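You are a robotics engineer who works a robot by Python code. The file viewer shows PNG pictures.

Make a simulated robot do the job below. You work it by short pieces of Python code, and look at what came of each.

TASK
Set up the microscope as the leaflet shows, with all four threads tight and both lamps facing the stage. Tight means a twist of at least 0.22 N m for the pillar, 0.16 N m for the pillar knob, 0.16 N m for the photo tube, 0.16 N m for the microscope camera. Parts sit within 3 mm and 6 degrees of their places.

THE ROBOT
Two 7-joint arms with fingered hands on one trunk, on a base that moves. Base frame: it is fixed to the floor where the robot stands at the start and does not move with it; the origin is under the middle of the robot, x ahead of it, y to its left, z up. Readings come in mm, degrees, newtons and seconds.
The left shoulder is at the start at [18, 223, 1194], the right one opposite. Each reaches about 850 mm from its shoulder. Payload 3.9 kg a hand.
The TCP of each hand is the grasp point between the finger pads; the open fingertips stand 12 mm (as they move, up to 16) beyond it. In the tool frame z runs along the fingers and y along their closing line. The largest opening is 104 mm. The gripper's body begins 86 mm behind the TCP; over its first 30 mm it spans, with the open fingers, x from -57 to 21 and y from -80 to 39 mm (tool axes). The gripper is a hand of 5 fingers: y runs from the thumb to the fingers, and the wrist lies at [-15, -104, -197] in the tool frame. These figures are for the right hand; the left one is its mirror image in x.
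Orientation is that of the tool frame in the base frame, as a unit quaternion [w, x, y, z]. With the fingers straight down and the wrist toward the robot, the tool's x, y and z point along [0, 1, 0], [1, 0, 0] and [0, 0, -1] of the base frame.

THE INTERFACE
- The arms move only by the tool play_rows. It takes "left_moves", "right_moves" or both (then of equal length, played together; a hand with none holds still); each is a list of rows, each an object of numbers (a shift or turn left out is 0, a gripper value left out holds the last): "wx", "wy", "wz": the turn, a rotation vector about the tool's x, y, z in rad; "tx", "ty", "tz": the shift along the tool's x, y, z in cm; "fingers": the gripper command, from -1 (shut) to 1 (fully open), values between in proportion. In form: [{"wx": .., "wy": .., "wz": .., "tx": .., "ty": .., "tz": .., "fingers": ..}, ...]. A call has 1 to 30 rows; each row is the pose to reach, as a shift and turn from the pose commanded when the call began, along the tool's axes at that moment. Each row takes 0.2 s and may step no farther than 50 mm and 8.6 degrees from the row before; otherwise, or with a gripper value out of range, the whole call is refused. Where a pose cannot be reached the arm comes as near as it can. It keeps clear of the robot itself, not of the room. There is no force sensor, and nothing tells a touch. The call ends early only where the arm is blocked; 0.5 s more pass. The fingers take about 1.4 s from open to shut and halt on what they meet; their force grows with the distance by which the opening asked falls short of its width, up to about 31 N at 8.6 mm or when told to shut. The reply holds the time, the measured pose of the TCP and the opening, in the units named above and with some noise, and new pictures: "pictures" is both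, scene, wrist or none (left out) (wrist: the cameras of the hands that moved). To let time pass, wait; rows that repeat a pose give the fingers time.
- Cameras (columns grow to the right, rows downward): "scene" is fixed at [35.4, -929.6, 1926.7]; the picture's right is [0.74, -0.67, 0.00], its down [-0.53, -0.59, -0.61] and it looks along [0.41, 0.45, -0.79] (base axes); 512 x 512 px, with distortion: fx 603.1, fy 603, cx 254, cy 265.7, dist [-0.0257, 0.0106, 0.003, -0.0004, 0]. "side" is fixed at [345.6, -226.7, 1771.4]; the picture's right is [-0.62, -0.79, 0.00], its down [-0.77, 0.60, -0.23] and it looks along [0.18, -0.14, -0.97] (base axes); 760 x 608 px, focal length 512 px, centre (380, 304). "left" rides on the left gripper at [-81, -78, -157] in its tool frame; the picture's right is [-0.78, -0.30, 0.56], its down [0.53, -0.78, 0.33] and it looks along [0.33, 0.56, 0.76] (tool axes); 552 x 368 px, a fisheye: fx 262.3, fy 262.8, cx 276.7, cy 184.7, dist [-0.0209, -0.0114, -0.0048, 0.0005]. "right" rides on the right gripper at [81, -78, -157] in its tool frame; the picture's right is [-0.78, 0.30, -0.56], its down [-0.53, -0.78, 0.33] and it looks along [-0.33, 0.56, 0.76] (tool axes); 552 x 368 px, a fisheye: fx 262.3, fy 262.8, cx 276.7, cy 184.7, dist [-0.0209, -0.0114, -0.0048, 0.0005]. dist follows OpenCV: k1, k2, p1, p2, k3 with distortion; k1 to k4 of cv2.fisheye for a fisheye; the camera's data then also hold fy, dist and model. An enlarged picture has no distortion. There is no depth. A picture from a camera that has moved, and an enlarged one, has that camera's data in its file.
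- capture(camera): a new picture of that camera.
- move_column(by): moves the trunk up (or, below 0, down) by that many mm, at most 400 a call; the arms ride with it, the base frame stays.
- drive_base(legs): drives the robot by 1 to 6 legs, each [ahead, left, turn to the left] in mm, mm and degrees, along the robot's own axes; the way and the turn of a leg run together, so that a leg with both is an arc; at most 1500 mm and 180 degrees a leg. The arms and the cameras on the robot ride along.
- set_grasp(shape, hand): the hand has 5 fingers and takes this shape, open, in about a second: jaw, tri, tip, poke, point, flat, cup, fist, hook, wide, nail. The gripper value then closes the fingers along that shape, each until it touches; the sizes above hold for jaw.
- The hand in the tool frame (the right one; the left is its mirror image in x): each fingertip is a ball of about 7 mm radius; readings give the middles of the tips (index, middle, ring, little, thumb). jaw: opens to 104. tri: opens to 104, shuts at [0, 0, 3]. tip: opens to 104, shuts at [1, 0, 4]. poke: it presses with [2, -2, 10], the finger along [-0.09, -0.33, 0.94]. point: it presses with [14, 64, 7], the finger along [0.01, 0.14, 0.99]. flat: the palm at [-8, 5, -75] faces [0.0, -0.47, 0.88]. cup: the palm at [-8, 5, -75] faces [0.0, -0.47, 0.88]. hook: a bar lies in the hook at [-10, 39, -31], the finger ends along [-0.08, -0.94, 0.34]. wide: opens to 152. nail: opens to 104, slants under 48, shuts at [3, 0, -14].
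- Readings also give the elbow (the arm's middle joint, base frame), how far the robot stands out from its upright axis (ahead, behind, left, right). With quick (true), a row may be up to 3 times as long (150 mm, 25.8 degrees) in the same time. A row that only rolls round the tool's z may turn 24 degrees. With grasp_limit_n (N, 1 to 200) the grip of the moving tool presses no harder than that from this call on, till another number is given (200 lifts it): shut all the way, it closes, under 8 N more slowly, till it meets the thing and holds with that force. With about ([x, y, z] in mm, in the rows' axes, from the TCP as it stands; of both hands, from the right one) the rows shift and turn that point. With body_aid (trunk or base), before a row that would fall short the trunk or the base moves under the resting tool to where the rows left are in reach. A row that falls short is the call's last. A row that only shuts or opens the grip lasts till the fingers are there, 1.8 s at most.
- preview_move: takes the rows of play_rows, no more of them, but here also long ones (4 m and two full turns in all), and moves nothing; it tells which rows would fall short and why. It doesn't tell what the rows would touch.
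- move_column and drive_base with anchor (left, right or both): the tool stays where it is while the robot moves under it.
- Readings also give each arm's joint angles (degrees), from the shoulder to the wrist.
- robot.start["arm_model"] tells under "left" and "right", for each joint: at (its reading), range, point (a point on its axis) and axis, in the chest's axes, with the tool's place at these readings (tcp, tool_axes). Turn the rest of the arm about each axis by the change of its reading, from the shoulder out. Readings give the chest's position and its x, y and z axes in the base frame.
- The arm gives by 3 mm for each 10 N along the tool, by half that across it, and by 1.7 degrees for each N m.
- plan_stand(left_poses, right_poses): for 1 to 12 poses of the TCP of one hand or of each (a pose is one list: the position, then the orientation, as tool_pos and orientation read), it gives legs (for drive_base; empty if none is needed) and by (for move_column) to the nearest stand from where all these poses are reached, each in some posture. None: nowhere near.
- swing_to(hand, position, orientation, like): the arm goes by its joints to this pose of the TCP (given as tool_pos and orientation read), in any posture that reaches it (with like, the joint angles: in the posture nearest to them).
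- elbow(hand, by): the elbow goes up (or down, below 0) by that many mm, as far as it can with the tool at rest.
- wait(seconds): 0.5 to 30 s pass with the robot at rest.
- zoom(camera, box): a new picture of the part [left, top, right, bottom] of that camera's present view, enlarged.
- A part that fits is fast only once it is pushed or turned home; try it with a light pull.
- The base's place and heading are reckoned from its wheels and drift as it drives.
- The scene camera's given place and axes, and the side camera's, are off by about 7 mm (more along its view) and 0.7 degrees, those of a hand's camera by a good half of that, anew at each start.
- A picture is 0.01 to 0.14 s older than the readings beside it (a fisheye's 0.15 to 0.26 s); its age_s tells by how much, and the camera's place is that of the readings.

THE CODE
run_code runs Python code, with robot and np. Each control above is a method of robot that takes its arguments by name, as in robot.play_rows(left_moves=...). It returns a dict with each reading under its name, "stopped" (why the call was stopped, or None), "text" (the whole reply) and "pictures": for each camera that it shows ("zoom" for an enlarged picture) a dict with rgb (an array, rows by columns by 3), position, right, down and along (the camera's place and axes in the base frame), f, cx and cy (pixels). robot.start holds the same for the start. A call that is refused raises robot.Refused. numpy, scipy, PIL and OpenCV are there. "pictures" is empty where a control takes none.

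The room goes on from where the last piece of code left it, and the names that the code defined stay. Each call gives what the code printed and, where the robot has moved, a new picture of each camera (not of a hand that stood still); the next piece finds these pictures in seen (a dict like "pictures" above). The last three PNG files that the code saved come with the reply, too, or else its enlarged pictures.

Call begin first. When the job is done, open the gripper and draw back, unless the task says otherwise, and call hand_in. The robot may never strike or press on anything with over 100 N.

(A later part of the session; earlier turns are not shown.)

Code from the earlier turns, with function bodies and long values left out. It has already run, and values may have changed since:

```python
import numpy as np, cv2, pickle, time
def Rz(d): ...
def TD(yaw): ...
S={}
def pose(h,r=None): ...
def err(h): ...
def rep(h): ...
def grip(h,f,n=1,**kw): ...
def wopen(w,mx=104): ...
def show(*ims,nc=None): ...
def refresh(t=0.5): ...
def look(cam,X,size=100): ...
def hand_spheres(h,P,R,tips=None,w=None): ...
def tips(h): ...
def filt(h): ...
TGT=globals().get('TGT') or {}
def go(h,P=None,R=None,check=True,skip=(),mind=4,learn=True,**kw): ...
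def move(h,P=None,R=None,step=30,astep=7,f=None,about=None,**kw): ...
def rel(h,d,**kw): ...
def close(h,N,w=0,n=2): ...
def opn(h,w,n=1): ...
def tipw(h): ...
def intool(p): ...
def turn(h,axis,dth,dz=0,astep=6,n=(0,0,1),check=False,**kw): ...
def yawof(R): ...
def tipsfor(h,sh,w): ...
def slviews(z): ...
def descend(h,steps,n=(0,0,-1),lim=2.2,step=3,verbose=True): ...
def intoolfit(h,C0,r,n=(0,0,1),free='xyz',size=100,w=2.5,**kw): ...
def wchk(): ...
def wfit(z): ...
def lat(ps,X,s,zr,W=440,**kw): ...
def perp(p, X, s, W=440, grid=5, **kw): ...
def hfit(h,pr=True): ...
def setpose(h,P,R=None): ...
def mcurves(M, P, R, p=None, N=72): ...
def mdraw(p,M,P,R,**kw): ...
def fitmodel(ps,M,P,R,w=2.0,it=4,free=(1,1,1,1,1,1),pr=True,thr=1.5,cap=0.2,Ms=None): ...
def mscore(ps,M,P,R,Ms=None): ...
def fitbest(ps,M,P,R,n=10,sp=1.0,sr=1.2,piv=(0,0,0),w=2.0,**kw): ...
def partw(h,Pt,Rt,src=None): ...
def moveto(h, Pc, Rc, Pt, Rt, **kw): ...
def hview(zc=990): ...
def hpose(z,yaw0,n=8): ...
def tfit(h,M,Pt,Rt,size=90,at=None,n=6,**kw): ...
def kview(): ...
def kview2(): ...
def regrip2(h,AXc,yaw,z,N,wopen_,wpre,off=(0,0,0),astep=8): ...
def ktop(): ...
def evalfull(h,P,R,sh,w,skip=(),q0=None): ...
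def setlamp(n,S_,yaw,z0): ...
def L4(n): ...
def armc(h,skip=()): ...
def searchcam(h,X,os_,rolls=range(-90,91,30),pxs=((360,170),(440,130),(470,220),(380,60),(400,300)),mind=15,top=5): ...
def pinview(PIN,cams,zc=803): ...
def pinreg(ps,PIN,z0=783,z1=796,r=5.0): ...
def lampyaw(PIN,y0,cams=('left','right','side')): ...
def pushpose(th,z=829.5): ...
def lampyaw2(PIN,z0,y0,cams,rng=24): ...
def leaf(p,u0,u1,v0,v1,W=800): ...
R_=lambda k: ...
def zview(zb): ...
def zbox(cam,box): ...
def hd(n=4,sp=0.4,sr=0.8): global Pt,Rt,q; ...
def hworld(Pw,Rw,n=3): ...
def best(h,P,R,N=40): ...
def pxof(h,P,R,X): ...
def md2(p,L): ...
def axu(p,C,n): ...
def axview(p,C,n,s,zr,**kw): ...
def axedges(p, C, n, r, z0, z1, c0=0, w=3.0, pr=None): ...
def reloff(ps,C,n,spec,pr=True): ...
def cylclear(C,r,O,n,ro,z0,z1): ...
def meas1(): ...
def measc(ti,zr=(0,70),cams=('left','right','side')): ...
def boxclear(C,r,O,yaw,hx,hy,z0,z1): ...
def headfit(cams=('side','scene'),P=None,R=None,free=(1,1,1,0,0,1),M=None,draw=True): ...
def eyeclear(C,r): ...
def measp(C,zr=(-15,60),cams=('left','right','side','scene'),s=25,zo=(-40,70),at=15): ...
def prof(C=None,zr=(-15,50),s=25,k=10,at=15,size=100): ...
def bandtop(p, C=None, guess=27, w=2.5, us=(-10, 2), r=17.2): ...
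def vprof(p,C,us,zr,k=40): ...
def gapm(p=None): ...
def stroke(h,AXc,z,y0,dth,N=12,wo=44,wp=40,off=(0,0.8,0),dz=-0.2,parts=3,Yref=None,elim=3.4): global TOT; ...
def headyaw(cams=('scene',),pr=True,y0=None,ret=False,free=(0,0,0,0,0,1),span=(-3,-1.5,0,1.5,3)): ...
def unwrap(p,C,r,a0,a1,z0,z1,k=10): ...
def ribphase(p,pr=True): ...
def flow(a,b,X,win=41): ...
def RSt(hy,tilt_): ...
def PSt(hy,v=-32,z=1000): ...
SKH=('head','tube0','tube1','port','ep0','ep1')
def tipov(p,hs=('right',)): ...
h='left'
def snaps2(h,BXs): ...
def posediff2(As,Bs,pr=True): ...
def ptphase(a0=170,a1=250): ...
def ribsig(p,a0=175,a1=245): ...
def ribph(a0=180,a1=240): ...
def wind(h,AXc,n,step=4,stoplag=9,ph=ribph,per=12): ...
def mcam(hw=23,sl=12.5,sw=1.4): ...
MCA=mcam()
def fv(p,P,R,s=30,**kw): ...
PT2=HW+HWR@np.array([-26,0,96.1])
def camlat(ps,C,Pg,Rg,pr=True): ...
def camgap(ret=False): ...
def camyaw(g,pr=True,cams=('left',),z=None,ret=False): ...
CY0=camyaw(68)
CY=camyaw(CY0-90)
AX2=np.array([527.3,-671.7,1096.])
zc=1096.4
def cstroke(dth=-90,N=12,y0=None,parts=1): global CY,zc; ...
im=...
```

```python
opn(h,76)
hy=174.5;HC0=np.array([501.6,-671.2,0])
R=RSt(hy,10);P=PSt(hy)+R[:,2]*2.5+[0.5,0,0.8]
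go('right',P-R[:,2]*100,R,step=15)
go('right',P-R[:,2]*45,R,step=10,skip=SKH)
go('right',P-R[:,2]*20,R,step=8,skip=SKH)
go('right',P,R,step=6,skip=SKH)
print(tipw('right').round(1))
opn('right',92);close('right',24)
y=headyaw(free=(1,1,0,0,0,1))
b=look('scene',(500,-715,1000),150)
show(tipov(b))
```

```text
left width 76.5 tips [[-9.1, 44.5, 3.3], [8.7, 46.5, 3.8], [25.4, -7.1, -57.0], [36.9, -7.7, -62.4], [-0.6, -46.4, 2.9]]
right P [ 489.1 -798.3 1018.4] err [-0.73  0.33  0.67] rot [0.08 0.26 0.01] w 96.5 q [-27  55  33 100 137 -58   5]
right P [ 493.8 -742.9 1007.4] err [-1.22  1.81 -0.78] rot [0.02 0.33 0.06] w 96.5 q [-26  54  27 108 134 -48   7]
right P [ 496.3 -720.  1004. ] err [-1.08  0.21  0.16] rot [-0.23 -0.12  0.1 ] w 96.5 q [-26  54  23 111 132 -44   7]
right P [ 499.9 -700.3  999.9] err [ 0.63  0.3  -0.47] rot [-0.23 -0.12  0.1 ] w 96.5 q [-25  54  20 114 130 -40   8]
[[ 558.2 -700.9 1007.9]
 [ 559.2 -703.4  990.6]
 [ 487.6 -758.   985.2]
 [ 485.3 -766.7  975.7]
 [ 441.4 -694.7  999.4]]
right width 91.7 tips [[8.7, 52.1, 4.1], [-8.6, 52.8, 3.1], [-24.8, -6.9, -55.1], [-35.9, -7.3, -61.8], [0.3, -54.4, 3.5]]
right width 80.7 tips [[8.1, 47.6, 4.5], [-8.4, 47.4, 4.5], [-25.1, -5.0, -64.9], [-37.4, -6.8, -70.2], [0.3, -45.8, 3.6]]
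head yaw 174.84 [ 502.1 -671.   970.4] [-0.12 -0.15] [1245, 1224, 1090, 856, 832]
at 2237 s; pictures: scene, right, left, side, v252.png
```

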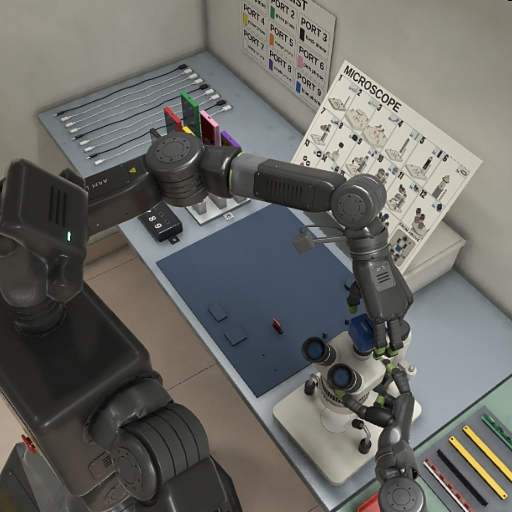

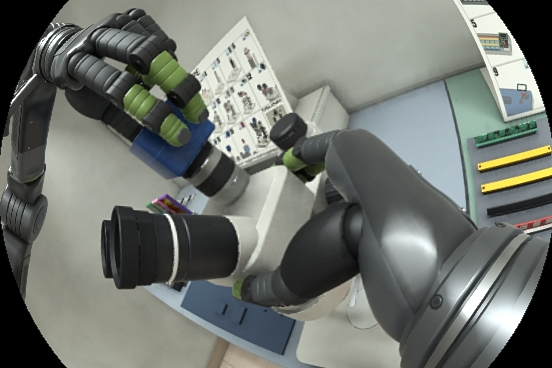

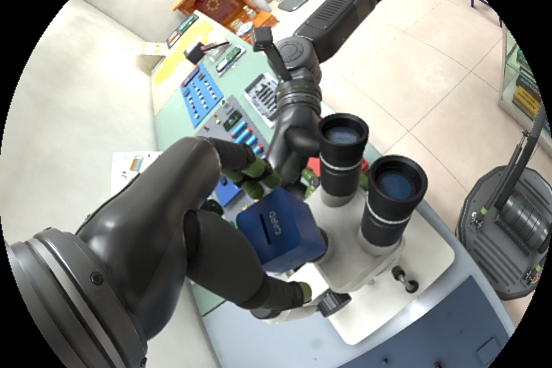

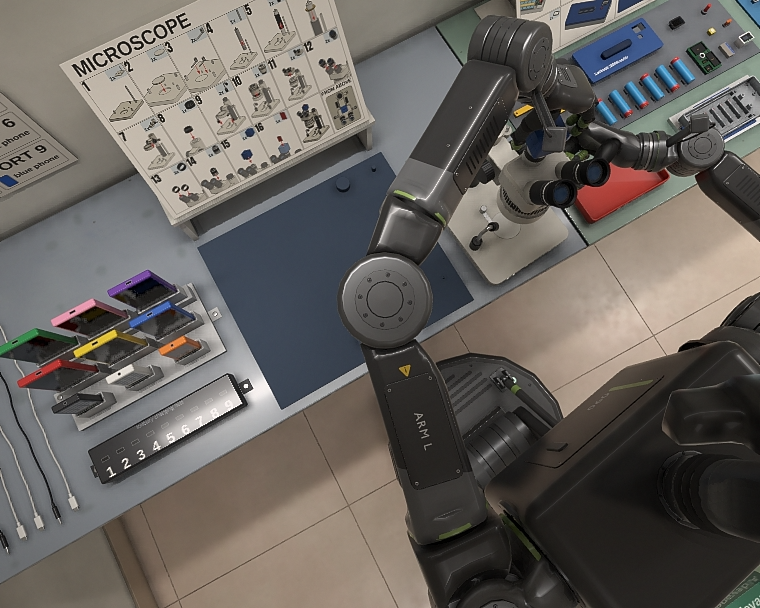

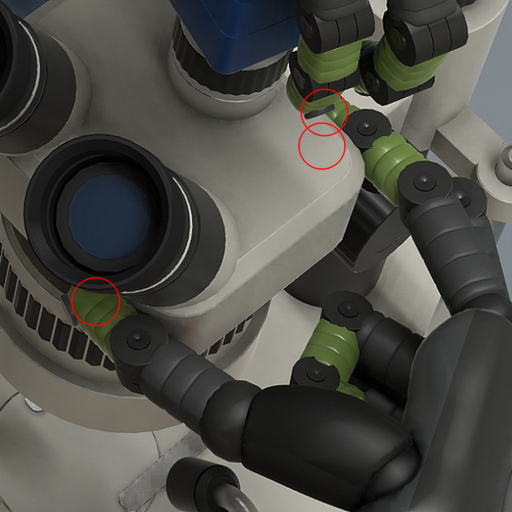

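```python
turn('right',HC0,1.1,astep=1);refresh(0.5);y=headyaw(free=(1,1,0,0,0,1))
CY=camyaw(CY+1)
for i in range(3):
    ok=cstroke(parts=6)
    if not ok or abs(S['hy']-176)>3:break
im=camgap(True);show(im)
```

```text
right P [ 499.9 -700.6  999.7] err [ 0.07  0.04 -0.67] rot [ 0.07 -0.01 -0.26] w 81.0 q [-24  54  20 113 131 -41   8]
head yaw 175.18 [ 502.  -671.1  970.4] [-0.12 -0.15] [1233, 1213, 1206, 870, 838]
cam yaw -648.53 [ 527.5 -672.6 1108.6] 414
left width 76.5 tips [[-9.1, 44.5, 3.3], [8.7, 46.5, 3.8], [25.1, -6.8, -54.1], [36.8, -8.2, -62.0], [-0.6, -46.4, 2.9]]
cam -662.7 (total 731, lag 0.8) err [-0.1  0.7  1. ] w 39.1 39.8 thumb [ -0.5 -27.8   3.1] head 175.08
cam -677.8 (total 746, lag -0.1) err [-0.2  0.5  0.7] w 39.1 39.8 thumb [ -0.5 -27.8   3.1] head 175.05
cam -693.0 (total 762, lag -0.3) err [ 0.5 -1.1  0.7] w 39.1 39.8 thumb [ -0.5 -27.8   3.1] head 175.12
cam -709.4 (total 778, lag -1.4) err [ 0.4 -0.9  0.6] w 39.1 39.9 thumb [  1.1 -28.6   3.1] head 175.03
cam -724.0 (total 793, lag 0.4) err [ 1.  -0.8  0.8] w 39.1 39.9 thumb [ -0.2 -28.6   2.8] head 175.04
cam -737.4 (total 806, lag 1.7) err [ 1.4 -0.7  0.7] w 39.1 40.3 thumb [ -0.7 -28.1   3.1] head 174.68
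left width 76.1 tips [[-8.9, 45.1, 3.3], [9.0, 45.4, 4.1], [25.9, -6.9, -55.7], [35.7, -7.7, -61.6], [-0.2, -45.8, 2.7]]
cam -751.9 (total 820, lag 0.5) err [ 0.8  0.1 -1.6] w 40.2 40.3 thumb [ -0.1 -28.3   2.8] head 174.76
cam -766.6 (total 835, lag 0.3) err [ 0.8  0.4 -1.2] w 40.2 40.3 thumb [  0.8 -29.1   3.3] head 174.67
cam -781.9 (total 850, lag -0.3) err [ 0.7  0.3 -1.5] w 40.2 40.4 thumb [ -0.2 -29.5   3.3] head 174.73
cam -796.8 (total 865, lag 0.1) err [ 0.6  0.3 -1.4] w 40.2 40.4 thumb [ -0.2 -29.5   3.3] head 174.85
cam -811.7 (total 880, lag 0.1) err [ 0.3 -0.9 -1.1] w 40.2 40.4 thumb [  1.6 -29.    2.7] head 174.97
cam -826.8 (total 895, lag -0.1) err [ 1.3 -0.2  0.9] w 40.2 39.4 thumb [  0.6 -28.7   2.7] head 174.99
left width 76.9 tips [[-9.3, 45.2, 3.7], [8.3, 46.0, 3.4], [24.9, -6.7, -55.8], [37.7, -7.8, -63.0], [0.6, -46.1, 3.1]]
cam -840.7 (total 909, lag 1.1) err [-0.2 -0.3 -0.2] w 40.7 40.2 thumb [  0.  -28.7   3.5] head 175.63
cam -856.0 (total 925, lag -0.3) err [-0.4 -0.4 -0.2] w 40.7 40.2 thumb [  0.  -28.7   3.5] head 175.61
cam -871.0 (total 940, lag -0.0) err [-0.4  0.1  0.2] w 40.7 40.1 thumb [ -0.2 -27.1   2.7] head 175.23
cam -887.6 (total 956, lag -1.5) err [ 0.1 -0.2  0.3] w 40.7 40.5 thumb [  0.1 -29.    2.5] head 175.04
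cam -901.4 (total 970, lag 1.2) err [0.1 0.5 0.7] w 40.7 39.9 thumb [ -0.4 -29.3   3.1] head 175.45
cam -916.4 (total 985, lag -0.0) err [-0.1  0.3  0.6] w 40.7 40.3 thumb [  0.7 -28.8   3.9] head 175.43
band -17.65 mount bottom -1.50 -> 16.15
at 2292 s; pictures: scene, left, side, v253.png
```

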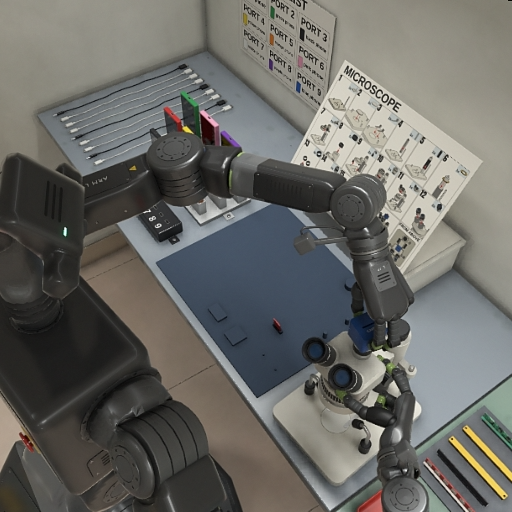

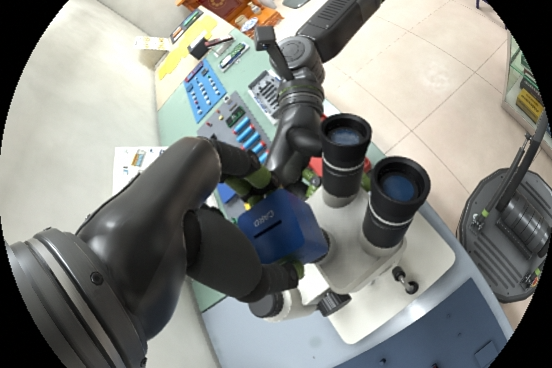

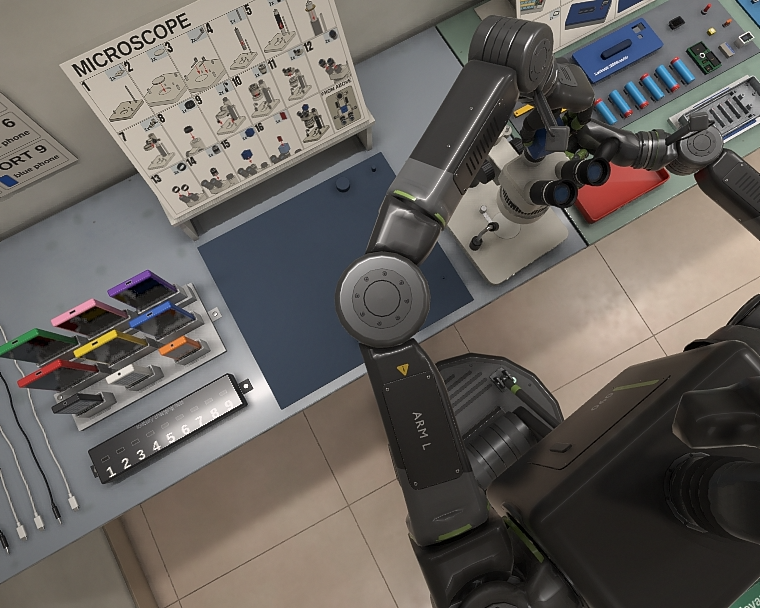

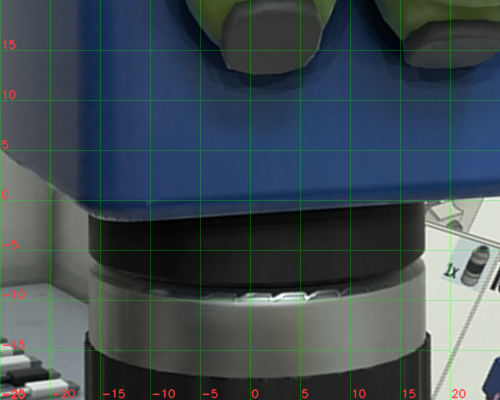

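```python
print(S['r']['chest position'],S['r']['trunk travel left (down, up)'])
def intoolyaw():
    P,R=pose(h);p=intool(look(h,(PT2[0],PT2[1],1103),90));out=[]
    for dg in (0,3,6):
        P2,R2=fitmodel([p],MCA,R.T@(np.array([PT2[0],PT2[1]+0.5,S['camz']])-P),R.T@Rz(S['cg']+dg),it=3,free=(1,1,1,0,0,1),pr=False);out.append((mscore([p],MCA,P2,R2),P2,R2))
    out.sort(key=lambda a:-a[0]);sc,P2,R2=out[0];Rw=R@R2;y=np.degrees(np.arctan2(Rw[1,0],Rw[0,0]));y=S['cg']+(y-S['cg']+180)%360-180
    return y,(y-yawof(R)+45)%90-45,P2
def cwind(steps,stoplag=4,ystop=-1e9):
    global CY
    S['cg']=CY;y,l0,_=intoolyaw();print('start',round(y,1),round(l0,1))
    for s_ in steps:
        turn(h,AX2,-s_,astep=2.5,verbose=False);refresh(0.5);S['cg']=CY-s_;CY,l,P2=intoolyaw();e,w=err(h);T=np.array(S['r'][h+'_fingertips'])
        print('cam %.1f (=%.1f) lag %.1f'%(CY,CY%360,l-l0),P2.round(1),'err',e.round(1),w.round(2),'tips',T[0,:2],T[1,:2],T[4,:2])
        if l-l0>stoplag or CY<ystop:return True
    return False
def cregrip(N,y0=None):
    y0=(CY+22+45)%90-45-22 if y0 is None else y0
    opn(h,76);turn(h,AX2,y0-yawof(TGT[h][1]),astep=8,verbose=False);filt(h)
    R=TD(y0);move(h,np.array([AX2[0],AX2[1],zc])+R@np.array([0,0.4,0]),R,step=8,verbose=False);filt(h)
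    grip(h,wopen(53),verbose=False);close(h,N)
cregrip(18)
r=cwind([15,15,10,5,5,5,5,5,5,4,4],stoplag=4,ystop=-992)
headyaw(free=(1,1,0,0,0,1));show(camgap(True))
```

```text
[100.5, -419.6, 1201.1] [-316.0, 76.0]
left width 77.8 tips [[-9.1, 45.0, 3.7], [7.7, 44.5, 3.1], [24.9, -7.4, -55.8], [35.8, -6.5, -62.6], [-0.6, -46.2, 3.0]]
left width 38.5 tips [[-8.1, 27.2, 3.9], [9.2, 27.1, 3.9], [25.5, -6.1, -65.6], [36.8, -6.2, -70.2], [-0.1, -28.2, 3.6]]
start -915.9 0.5
cam -930.0 (=150.0) lag 0.9 [ -0.   -0.4 -14.1] err [ 0.5 -0.5 -1.2] [0.2  0.11 0.06] tips [-8.1 27.2] [ 9.2 27.1] [  0.7 -27.9]
cam -946.2 (=133.8) lag -0.5 [ -0.1  -0.4 -13.7] err [ 0.8 -0.4 -1.1] [0.   0.   0.19] tips [-10.1  27. ] [ 9.2 27.1] [ -0.1 -29. ]
cam -956.6 (=123.4) lag -0.9 [ -0.3  -0.2 -14.1] err [ 0.6 -0.1 -1.3] [0.19 0.18 0.22] tips [-10.1  27. ] [ 9.2 27.1] [  0.7 -27.9]
cam -959.6 (=120.4) lag 1.5 [ -0.8  -0.2 -13.8] err [ 0.9 -0.1 -1. ] [ 0.22  0.06 -0.12] tips [-8.9 27.2] [ 9.2 27.1] [ -0.9 -28.1]
cam -965.4 (=114.6) lag 0.9 [ -0.4  -0.2 -14.1] err [ 0.5 -0.2 -1.2] [-0.14  0.09 -0.4 ] tips [-7.3 26.8] [ 9.2 27.1] [ -0.4 -28.1]
cam -970.1 (=109.9) lag 1.1 [ -0.4  -0.1 -13.7] err [ 0.8 -0.3 -0.9] [ 0.   0.  -0.3] tips [-7.3 26.8] [ 9.2 27.1] [ -0.4 -28.1]
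cam -975.3 (=104.7) lag 0.5 [ -0.3  -0.2 -14. ] err [ 0.6 -0.2 -1.2] [-0.01  0.11  0.06] tips [-8.6 27.8] [ 9.2 27.1] [ -0.4 -28.1]
cam -980.4 (=99.6) lag 0.6 [ -0.5  -0.2 -14. ] err [ 0.8 -0.3 -1.2] [ 0.11  0.12 -0.12] tips [-8.6 27.8] [ 9.2 27.1] [ -0.4 -28.1]
cam -985.1 (=94.9) lag 0.7 [ -0.5  -0.1 -14. ] err [ 0.8 -0.2 -1.2] [0.11 0.12 0.06] tips [-8.6 27.8] [ 9.2 27.1] [ -0.4 -28.1]
cam -988.7 (=91.3) lag 1.3 [ -0.5  -0.1 -13.9] err [ 0.7 -0.2 -1.1] [ 0.12  0.23 -0.06] tips [-8.6 27.8] [ 9.2 27.1] [ -0.4 -28.1]
cam -991.8 (=88.2) lag 2.0 [ -0.3   0.4 -13.3] err [ 0.7 -0.2 -1.1] [0.12 0.11 0.04] tips [-8.3 27.5] [ 9.2 27.1] [ -0.4 -28.1]
head yaw 175.39 [ 502.2 -670.9  970.4] [-0.12 -0.15] [1239, 1225, 1088, 902, 887]
band -17.65 mount bottom 0.05 -> 17.70
at 2317 s; pictures: scene, left, side, v254.png
```

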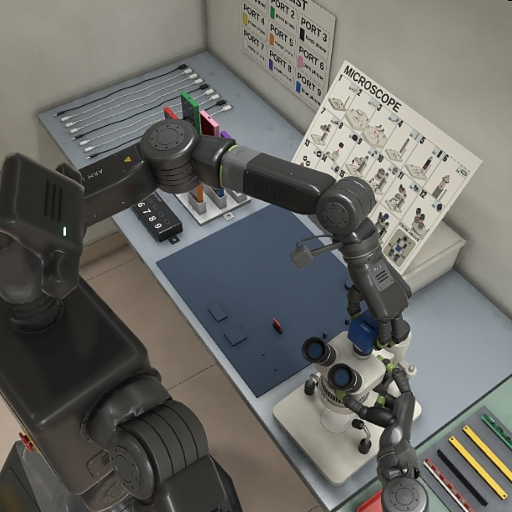

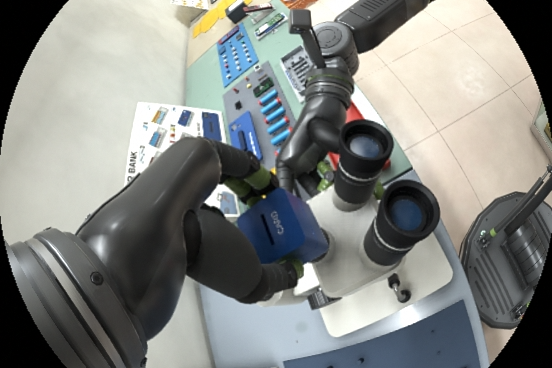

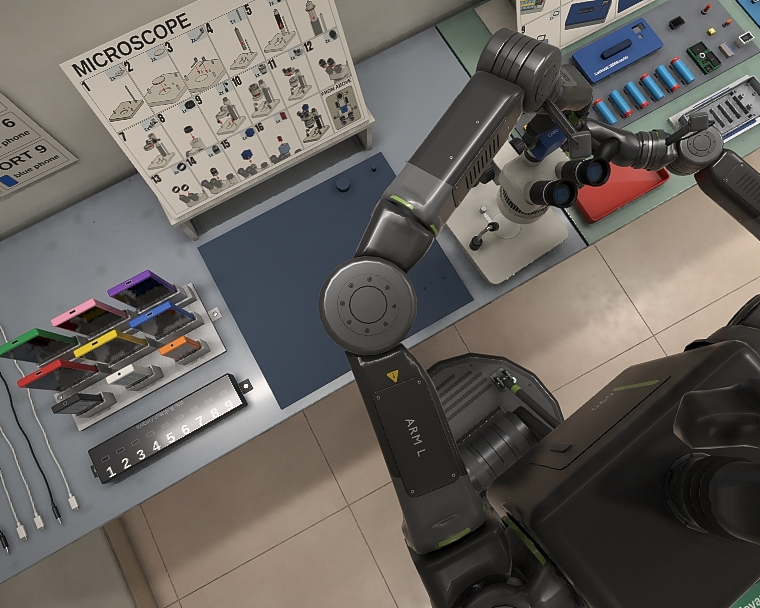

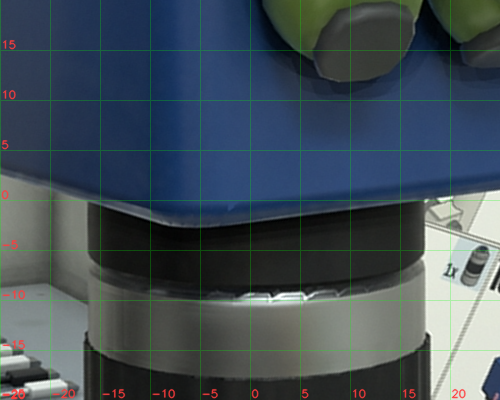

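```python
BXC=[((215,20,290,130),775),((465,215,520,310),200),((290,325,400,368),768),((380,320,470,368),768)]
def ctorque():
    global CY
    A=snaps2(h,BXC);opn(h,56);refresh(0.8);B=snaps2(h,BXC);x=posediff2(A,B);posediff2(A[:2],B[:2])
    CY=camyaw(CY);return A
r=cwind([3]);A=ctorque();headyaw(free=(1,1,0,0,0,1))
show(*[cv2.resize(a['rgb'],(400,400)) for a in A],nc=4)
```

```text
start -991.8 2.6
cam -994.5 (=85.5) lag 0.1 [ -0.4   0.  -13.3] err [ 0.8 -0.6 -0.9] [0.25 0.33 0.17] tips [-7.4 26.9] [ 9.2 27.1] [ -0.4 -28.1]
left width 56.4 tips [[-9.5, 35.2, 4.4], [9.7, 35.3, 3.8], [24.2, -7.0, -57.7], [37.1, -8.4, -63.4], [0.5, -36.8, 3.5]]
moved [0.45 0.22 0.85] turned [-0.047, -0.018, -0.208] n [79, 46, 27, 22] med px 0.05 => torque 0.12
moved [0.47 0.19 0.88] turned [-0.045, -0.017, -0.209] n [79, 46] med px 0.03 => torque 0.12
cam yaw -994.57 [ 528.1 -673.9 1107.8] 424
head yaw 175.49 [ 502.1 -671.   970.4] [-0.12 -0.15] [1246, 1233, 1096, 874, 842]
at 2321 s; pictures: scene, left, side, v255.png
```

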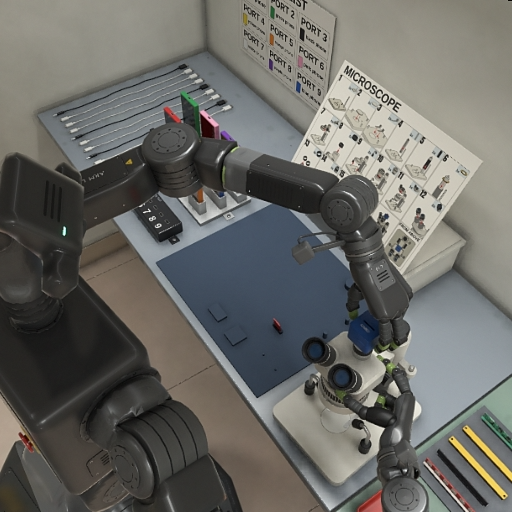

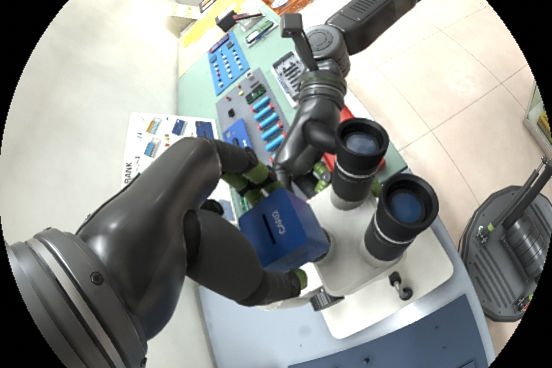

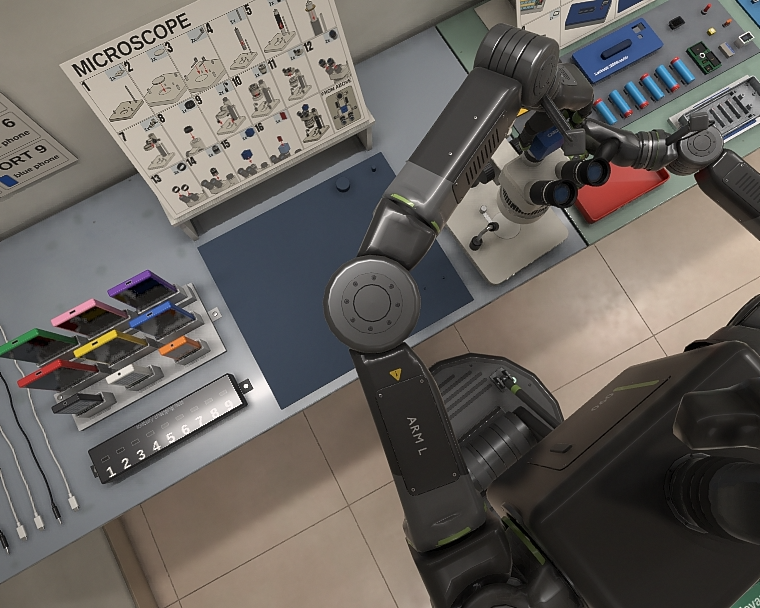

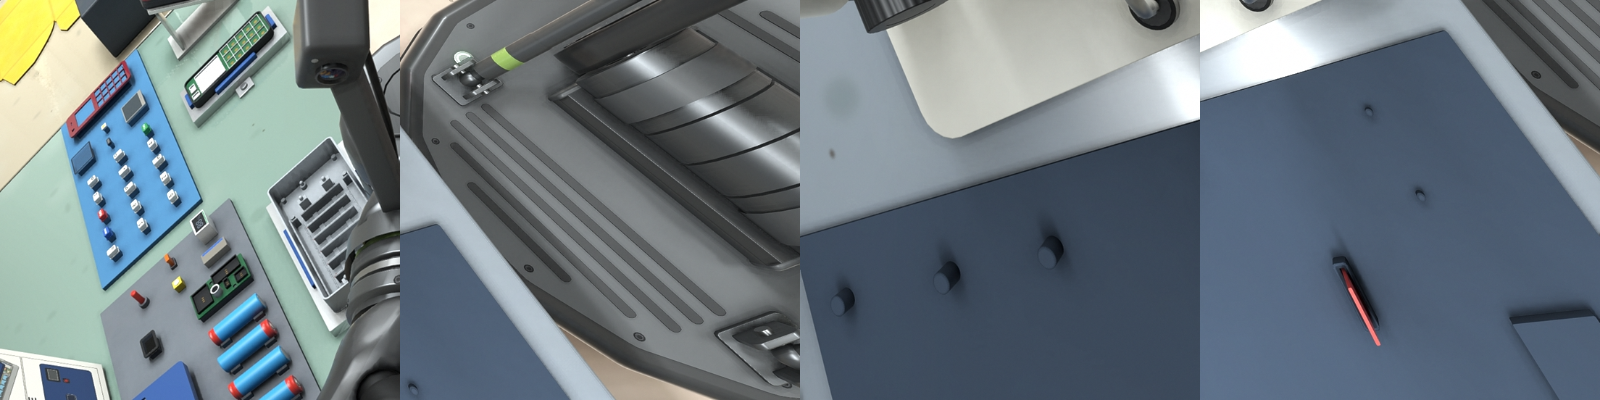

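```python
rb0=ribph()
R=TD((CY+22+45)%90-45-22-90*((CY+22+45)%90-45-22>-50));print(yawof(R))
move(h,np.array([AX2[0],AX2[1],zc])+R@np.array([0,0.4,0]),R,step=8);filt(h)
grip(h,wopen(52),verbose=False);close(h,18)
r=cwind([4,4,2],stoplag=6);A=ctorque();headyaw(free=(1,1,0,0,0,1));print('tube ribs',rb0,ribph())
```

```text
-94.5661428018725
left P [ 526.9 -672.8 1094.3] err [-0.37 -0.7   0.4 ] rot [ 0.    0.   -0.36] w 56.1 q [102 -12 -87  62 112 -61 -24]
left width 38.6 tips [[-8.8, 26.4, 4.2], [9.0, 27.1, 4.2], [25.3, -6.8, -64.5], [36.4, -7.1, -68.6], [0.0, -28.1, 2.7]]
start -994.7 0.3
cam -994.5 (=85.5) lag 3.4 [ -0.1   0.2 -13.2] err [-0.  -0.7 -0.7] [0.01 0.11 0.42] tips [-8.5 28. ] [ 9.6 27.2] [ -0.9 -27.3]
cam -998.4 (=81.6) lag 3.6 [ -0.5   0.  -13.2] err [ 0.4 -0.7 -0.2] [0.03 0.23 0.28] tips [-9.3 27.8] [10.  26.6] [ -0.9 -27.3]
cam -1000.6 (=79.4) lag 3.2 [ -0.4   0.3 -13.5] err [ 1.4 -0.3 -1.4] [-0.08  0.24  0.43] tips [-9.7 28.1] [ 8.3 26.5] [ -0.8 -28.4]
left width 55.9 tips [[-8.5, 35.2, 3.8], [8.0, 35.4, 4.6], [24.9, -7.1, -57.1], [35.7, -7.9, -61.9], [0.1, -35.3, 2.8]]
moved [-0.21  1.1   0.05] turned [0.124, -0.033, -0.34] n [80, 55, 30, 19] med px 0.05 => torque 0.20
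moved [-0.18  1.05  0.07] turned [0.126, -0.031, -0.341] n [80, 55] med px 0.04 => torque 0.20
cam yaw -1002.08 [ 527.8 -671.7 1107.8] 420
head yaw 175.58 [ 502.1 -670.9  970.4] [-0.12 -0.15] [1237, 1232, 1088, 885, 864]
tube ribs 5.5797709518911525 5.597988259676163
at 2331 s; pictures: scene, left, side, 3232_zoom.png, 3233_zoom.png, 3234_zoom.png
```

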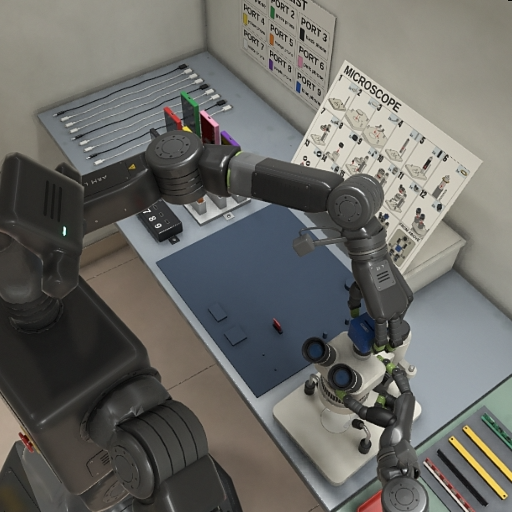

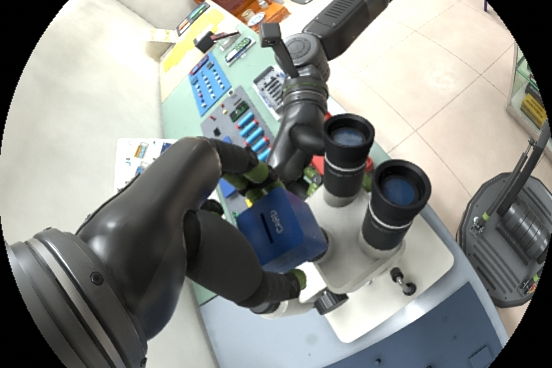

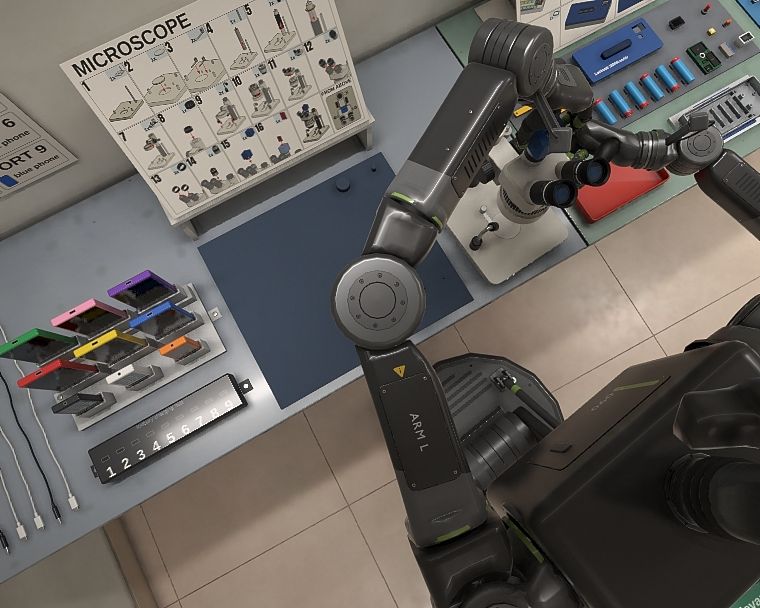

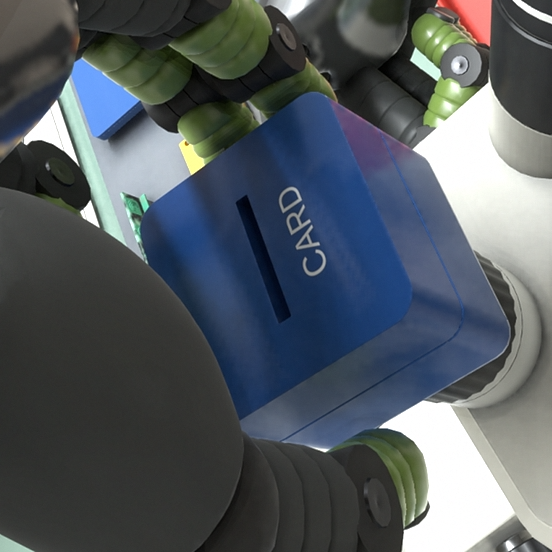

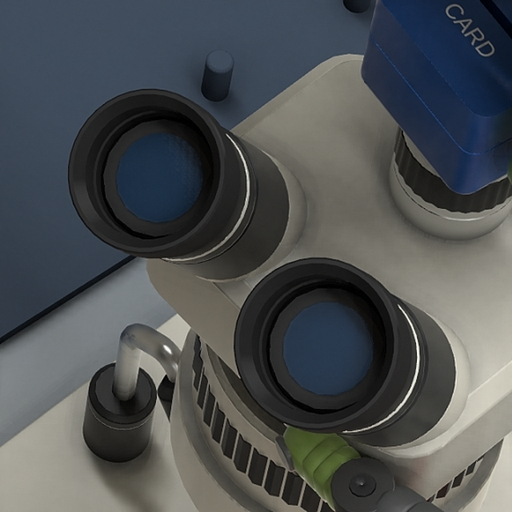

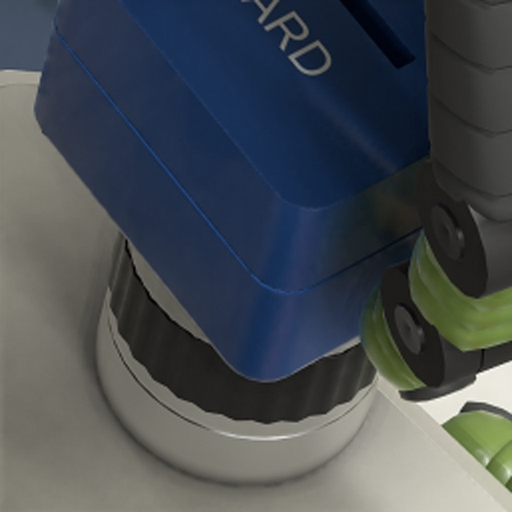

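```python
CY=-1001.5
def ustroke(y0,dth,N=12,check=True):
    global CY,zc
    opn(h,76) if abs(y0-yawof(TGT[h][1]))>6 else None
    turn(h,AX2,y0-yawof(TGT[h][1]),astep=8,verbose=False);filt(h)
    R=TD(y0);move(h,np.array([AX2[0],AX2[1],zc])+R@np.array([0,0.4,0]),R,step=8,verbose=False);filt(h)
    grip(h,wopen(53),verbose=False);grip(h,-1,n=2,grasp_limit_n=N,verbose=False);refresh(0.5)
    w0=S['r'][h+'_gripper_width'];assert 36<w0<44,w0
    if N>15:turn(h,AX2,15,astep=2.5,verbose=False);d2=dth-15
    else:d2=dth
    turn(h,AX2,d2,dz=0.25*dth/90,astep=5,verbose=False);refresh(0.5)
    zc+=0.25*dth/90;S['camz']+=0.25*dth/90
    g=CY+dth;CY=camyaw(g,pr=False);e,w=err(h);y=headyaw(pr=False,span=(-1.5,0,1.5))
    print('cam %.1f (total %.0f, lag %.1f)'%(CY,CY0-CY,CY-g),'err',e.round(1),'w',w0,'head %.2f'%y,'ribs %.2f'%ribph(),S['r']['chest position'])
ustroke(-101.5,78,N=18)
for i in range(3):ustroke((CY+112+45)%90-45-112,90)
show(camgap(True))
```

```text
cam -924.1 (total 993, lag -0.6) err [-0.4 -0.2  0.9] w 40.0 head 175.21 ribs 5.87 [98.5, -420.8, 1203.4]
left width 76.9 tips [[-9.2, 44.6, 4.2], [8.8, 45.3, 4.0], [24.8, -6.7, -56.3], [35.8, -8.2, -63.5], [-0.2, -46.2, 3.0]]
cam -834.5 (total 903, lag -0.3) err [-0.2  0.4  0. ] w 41.2 head 175.00 ribs 5.43 [97.1, -421.4, 1218.1]
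left width 77.5 tips [[-8.0, 44.4, 4.2], [7.8, 45.0, 3.5], [25.4, -6.0, -56.9], [35.9, -8.9, -61.8], [0.1, -46.5, 2.9]]
cam -744.8 (total 813, lag -0.4) err [ 0.2  0.3 -0.4] w 40.3 head 175.21 ribs 5.70 [95.2, -421.2, 1221.9]
left width 76.1 tips [[-8.7, 44.9, 3.7], [8.1, 45.3, 4.1], [24.6, -6.8, -55.9], [36.5, -7.5, -61.5], [0.1, -46.4, 2.2]]
cam -655.1 (total 724, lag -0.3) err [ 0.   0.4 -0.8] w 41.1 head 175.32 ribs -5.88 [95.6, -421.3, 1224.0]
band -18.05 mount bottom -5.32 -> 12.72
at 2381 s; pictures: scene, left, side, v256.png
```

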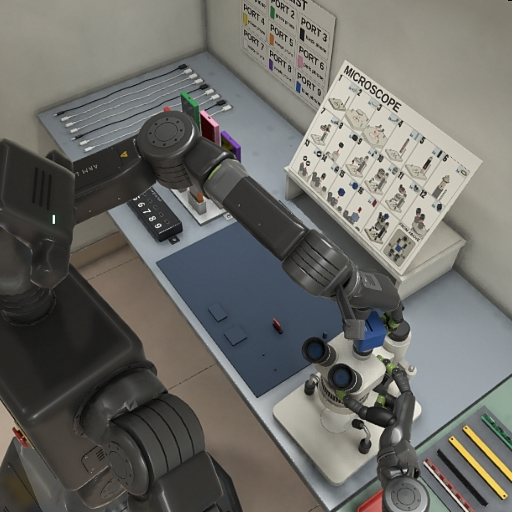

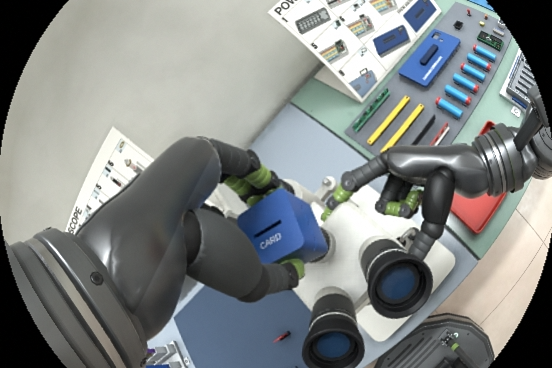

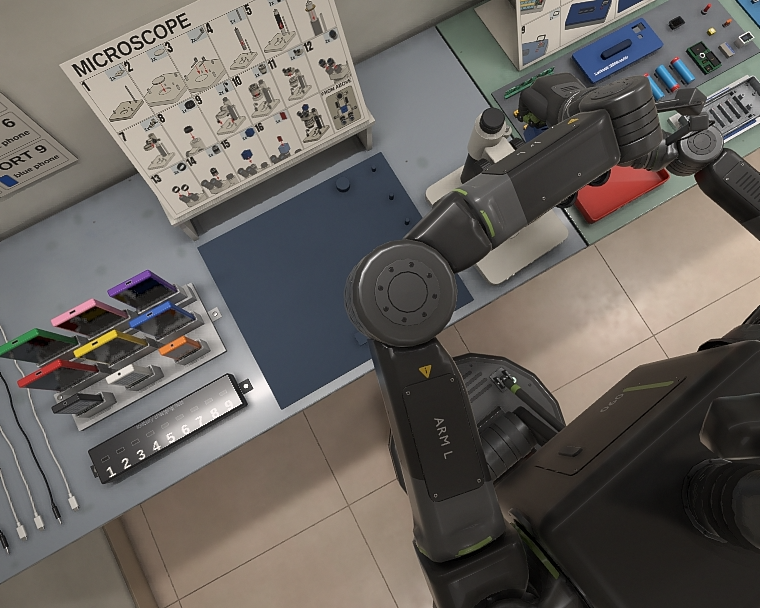

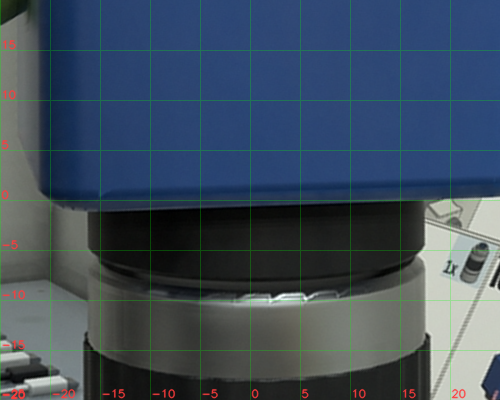

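```python
for i in range(4):ustroke((CY+112+45)%90-45-112,90)
print(S['r']['left_joint angles'],S['r']['right_joint angles'],S['r']['trunk travel left (down, up)']);rep('right')
```

```text
left width 76.7 tips [[-9.0, 45.1, 3.2], [9.5, 45.3, 3.9], [25.6, -6.8, -55.3], [36.2, -7.1, -61.4], [0.1, -45.9, 2.8]]
cam -564.7 (total 633, lag 0.4) err [-0.2 -1.3 -0. ] w 40.5 head 175.17 ribs 5.76 [95.3, -421.4, 1219.6]
left width 76.4 tips [[-8.4, 45.4, 4.3], [7.6, 45.1, 3.9], [25.5, -7.1, -56.4], [37.2, -7.6, -62.5], [0.7, -46.4, 3.1]]
cam -474.5 (total 543, lag 0.2) err [ 1.  -0.5  0.3] w 40.2 head 175.16 ribs 5.63 [95.5, -420.7, 1227.8]
left width 78.1 tips [[-9.8, 44.7, 4.1], [8.0, 45.1, 4.6], [25.2, -8.5, -57.1], [37.0, -8.0, -61.7], [-0.3, -46.1, 3.9]]
cam -384.4 (total 453, lag 0.1) err [ 0.6 -0.7 -0.2] w 40.6 head 175.32 ribs 5.76 [94.8, -420.4, 1230.2]
left width 77.5 tips [[-8.7, 44.2, 4.8], [10.1, 44.7, 4.5], [25.4, -6.6, -54.8], [35.5, -8.7, -62.7], [-0.2, -47.4, 3.0]]
cam -295.2 (total 364, lag -0.8) err [-0.3  0.9 -1.1] w 38.9 head 175.35 ribs 5.88 [96.3, -420.9, 1227.7]
[104.3, -16.7, -91.7, 76.9, 68.5, -74.7, 74.2] [-21.5, 51.0, 14.0, 107.8, 130.5, -43.2, 2.3] [-344.0, 47.0]
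right P [ 500.1 -700.  1000. ] err [ 0.27  0.64 -0.37] rot [ 0.   -0.05 -0.09] w 79.5 q [-22  51  14 108 130 -43   2]
at 2433 s; pictures: scene, side, 3323_zoom.png, 3324_zoom.png, 3325_zoom.png
```

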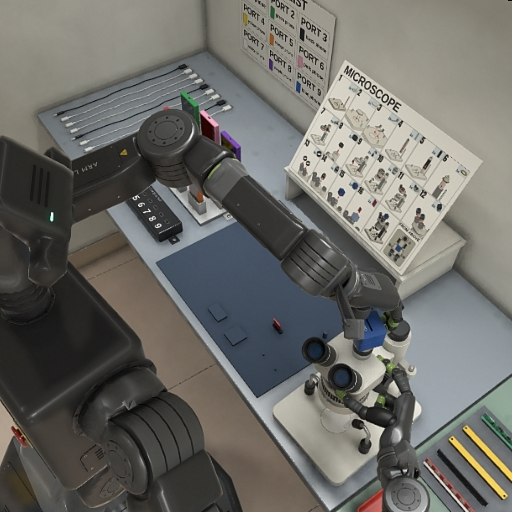

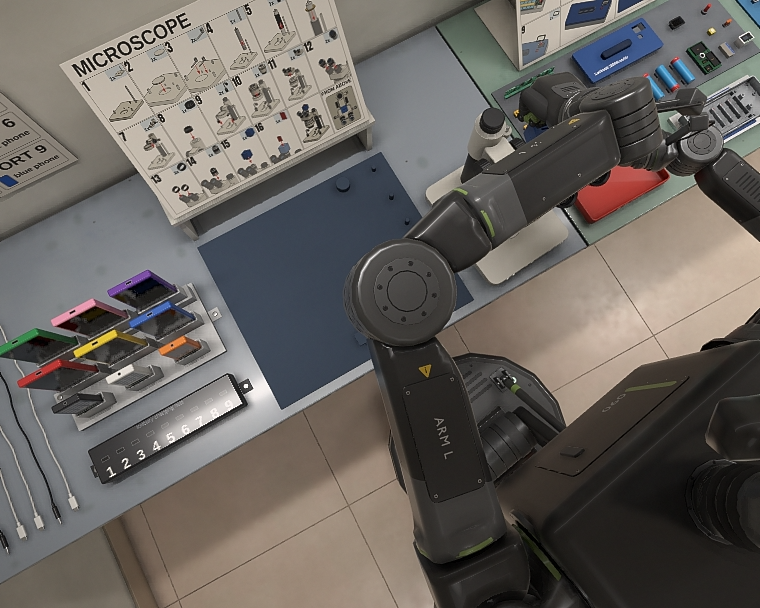

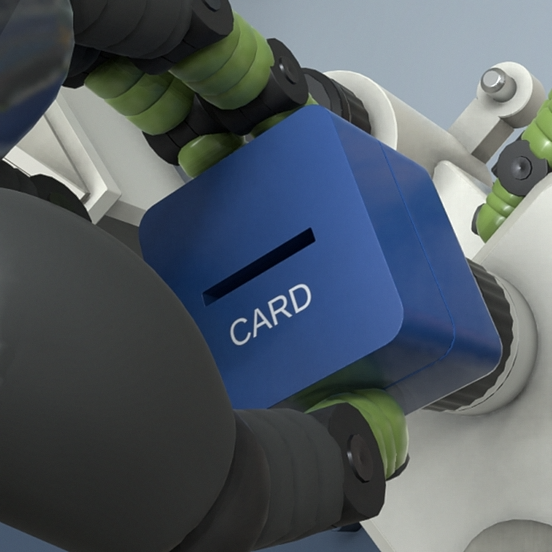

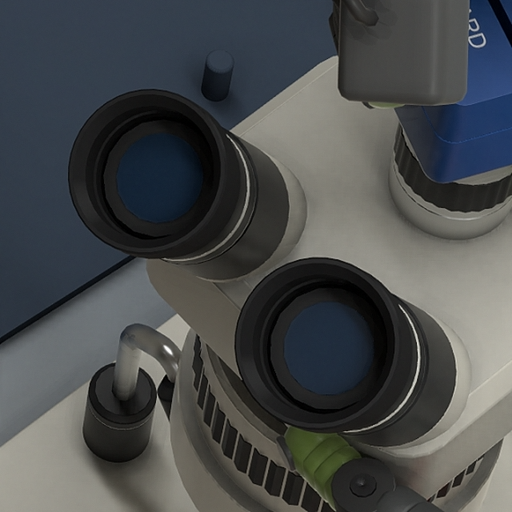

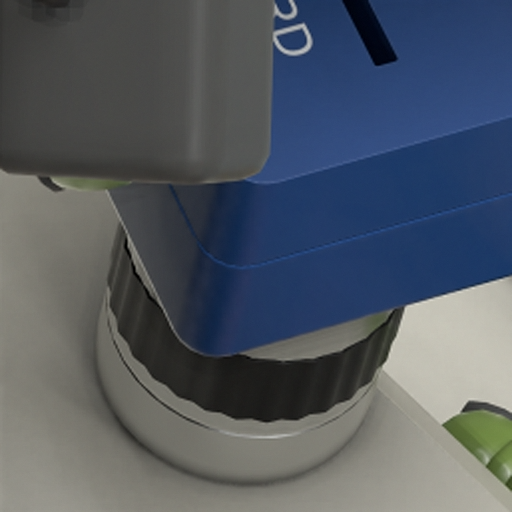

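```python
assert abs(CY0-CY-364)<12 and abs(S['hy']-175.5)<2
for i in range(4):ustroke((CY+112+45)%90-45-112,90)
print(S['r']['left_joint angles'],S['r']['right_joint angles'],S['r']['trunk travel left (down, up)']);rep('right')
show(camgap(True))
```

```text
left width 77.6 tips [[-8.8, 45.8, 3.9], [8.9, 45.3, 3.4], [24.6, -7.9, -56.6], [36.8, -6.4, -62.6], [0.5, -46.4, 2.7]]
cam -206.1 (total 275, lag -0.8) err [-0.3 -0.   0.2] w 39.4 head 175.11 ribs 5.40 [95.3, -420.4, 1229.2]
left width 76.0 tips [[-9.5, 45.1, 3.4], [8.4, 44.8, 4.5], [24.3, -7.2, -56.2], [37.0, -8.3, -61.4], [-0.6, -45.7, 2.7]]
cam -117.9 (total 186, lag -1.8) err [-1.1  0.5  0.4] w 40.3 head 175.06 ribs 5.24 [95.7, -421.3, 1230.9]
left width 77.3 tips [[-8.9, 45.4, 4.3], [8.9, 45.1, 3.8], [25.1, -7.2, -56.1], [36.5, -6.8, -63.3], [0.0, -46.5, 2.8]]
cam -28.3 (total 97, lag -0.4) err [-0.3 -0.5 -0.6] w 39.6 head 175.07 ribs 5.23 [95.4, -420.7, 1233.5]
left width 77.9 tips [[-8.3, 45.0, 5.1], [9.3, 45.1, 3.9], [25.2, -5.7, -56.3], [36.9, -8.0, -63.1], [0.4, -46.0, 3.1]]
cam 61.5 (total 7, lag -0.2) err [-0.3  0.7 -0.3] w 40.7 head 175.02 ribs 5.11 [94.3, -420.3, 1237.1]
[103.6, -15.9, -92.6, 77.3, 68.9, -72.2, 71.0] [-21.0, 50.4, 12.8, 106.7, 130.8, -43.4, 0.8] [-348.0, 44.0]
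right P [ 500.  -699.9 1000. ] err [ 0.17  0.74 -0.37] rot [ 0.12 -0.18 -0.19] w 80.2 q [-21  50  13 107 131 -43   1]
band -17.82 mount bottom -4.32 -> 13.50
at 2485 s; pictures: scene, left, side, v257.png
```

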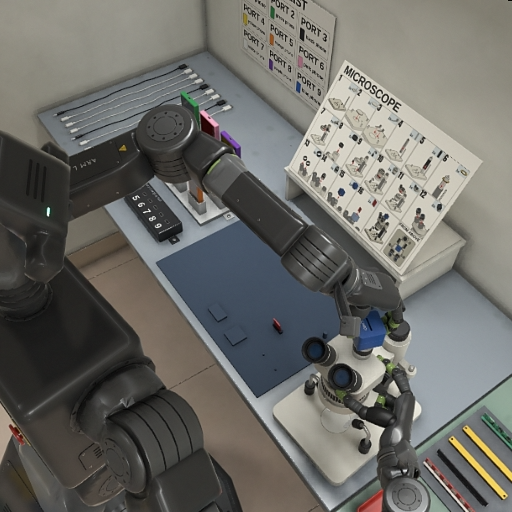

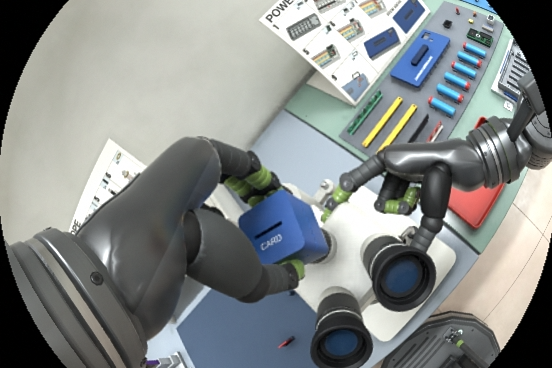

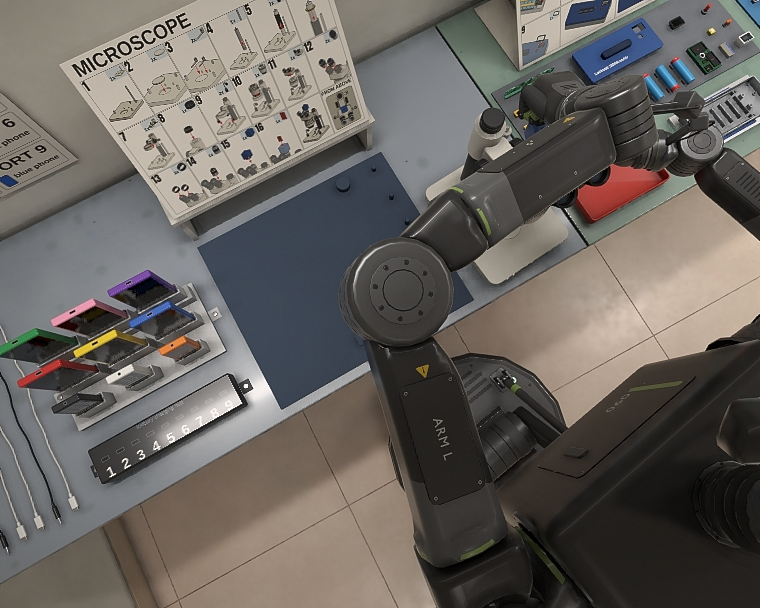

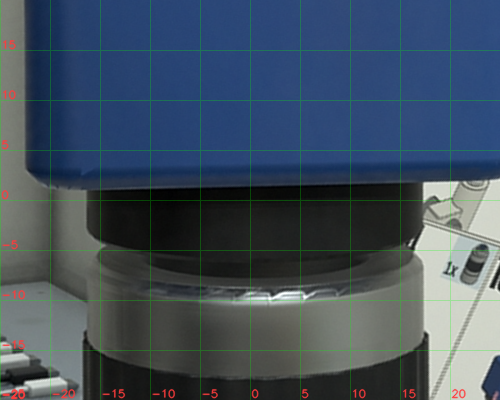

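```python
turn(h,AX2,6,astep=3);refresh(0.5);CY=camyaw(CY+6)
ustroke((CY+112+45)%90-45-112,30)
im0=camgap(True)
rel(h,(0,0,2.2),step=2);refresh(0.6)
im1=camgap(True)
show(im0,im1)
```

```text
left P [ 527.2 -671.1 1096.6] err [-0.47  0.75 -0.27] rot [ 0.13 -0.19 -0.13] w 39.6 q [104 -18 -93  76  68 -75  76]
cam yaw 67.10 [ 528.  -670.5 1110.8] 404
left width 78.2 tips [[-8.6, 45.2, 3.7], [8.1, 44.8, 4.5], [24.7, -6.7, -56.3], [35.5, -7.4, -62.5], [-0.1, -46.9, 2.4]]
cam 96.8 (total -28, lag -0.3) err [-0.1 -0.4  0.5] w 40.8 head 175.21 ribs 5.32 [95.2, -421.0, 1236.8]
band -17.70 mount bottom -4.43 -> 13.27
left P [ 527.  -672.  1098.3] err [-0.35  0.1  -0.85] rot [ 0.13 -0.22 -0.11] w 40.7 q [ 93 -10 -82  69  92 -61  -4]
band -17.60 mount bottom -1.72 -> 15.88
at 2500 s; pictures: scene, left, side, v258.png
```

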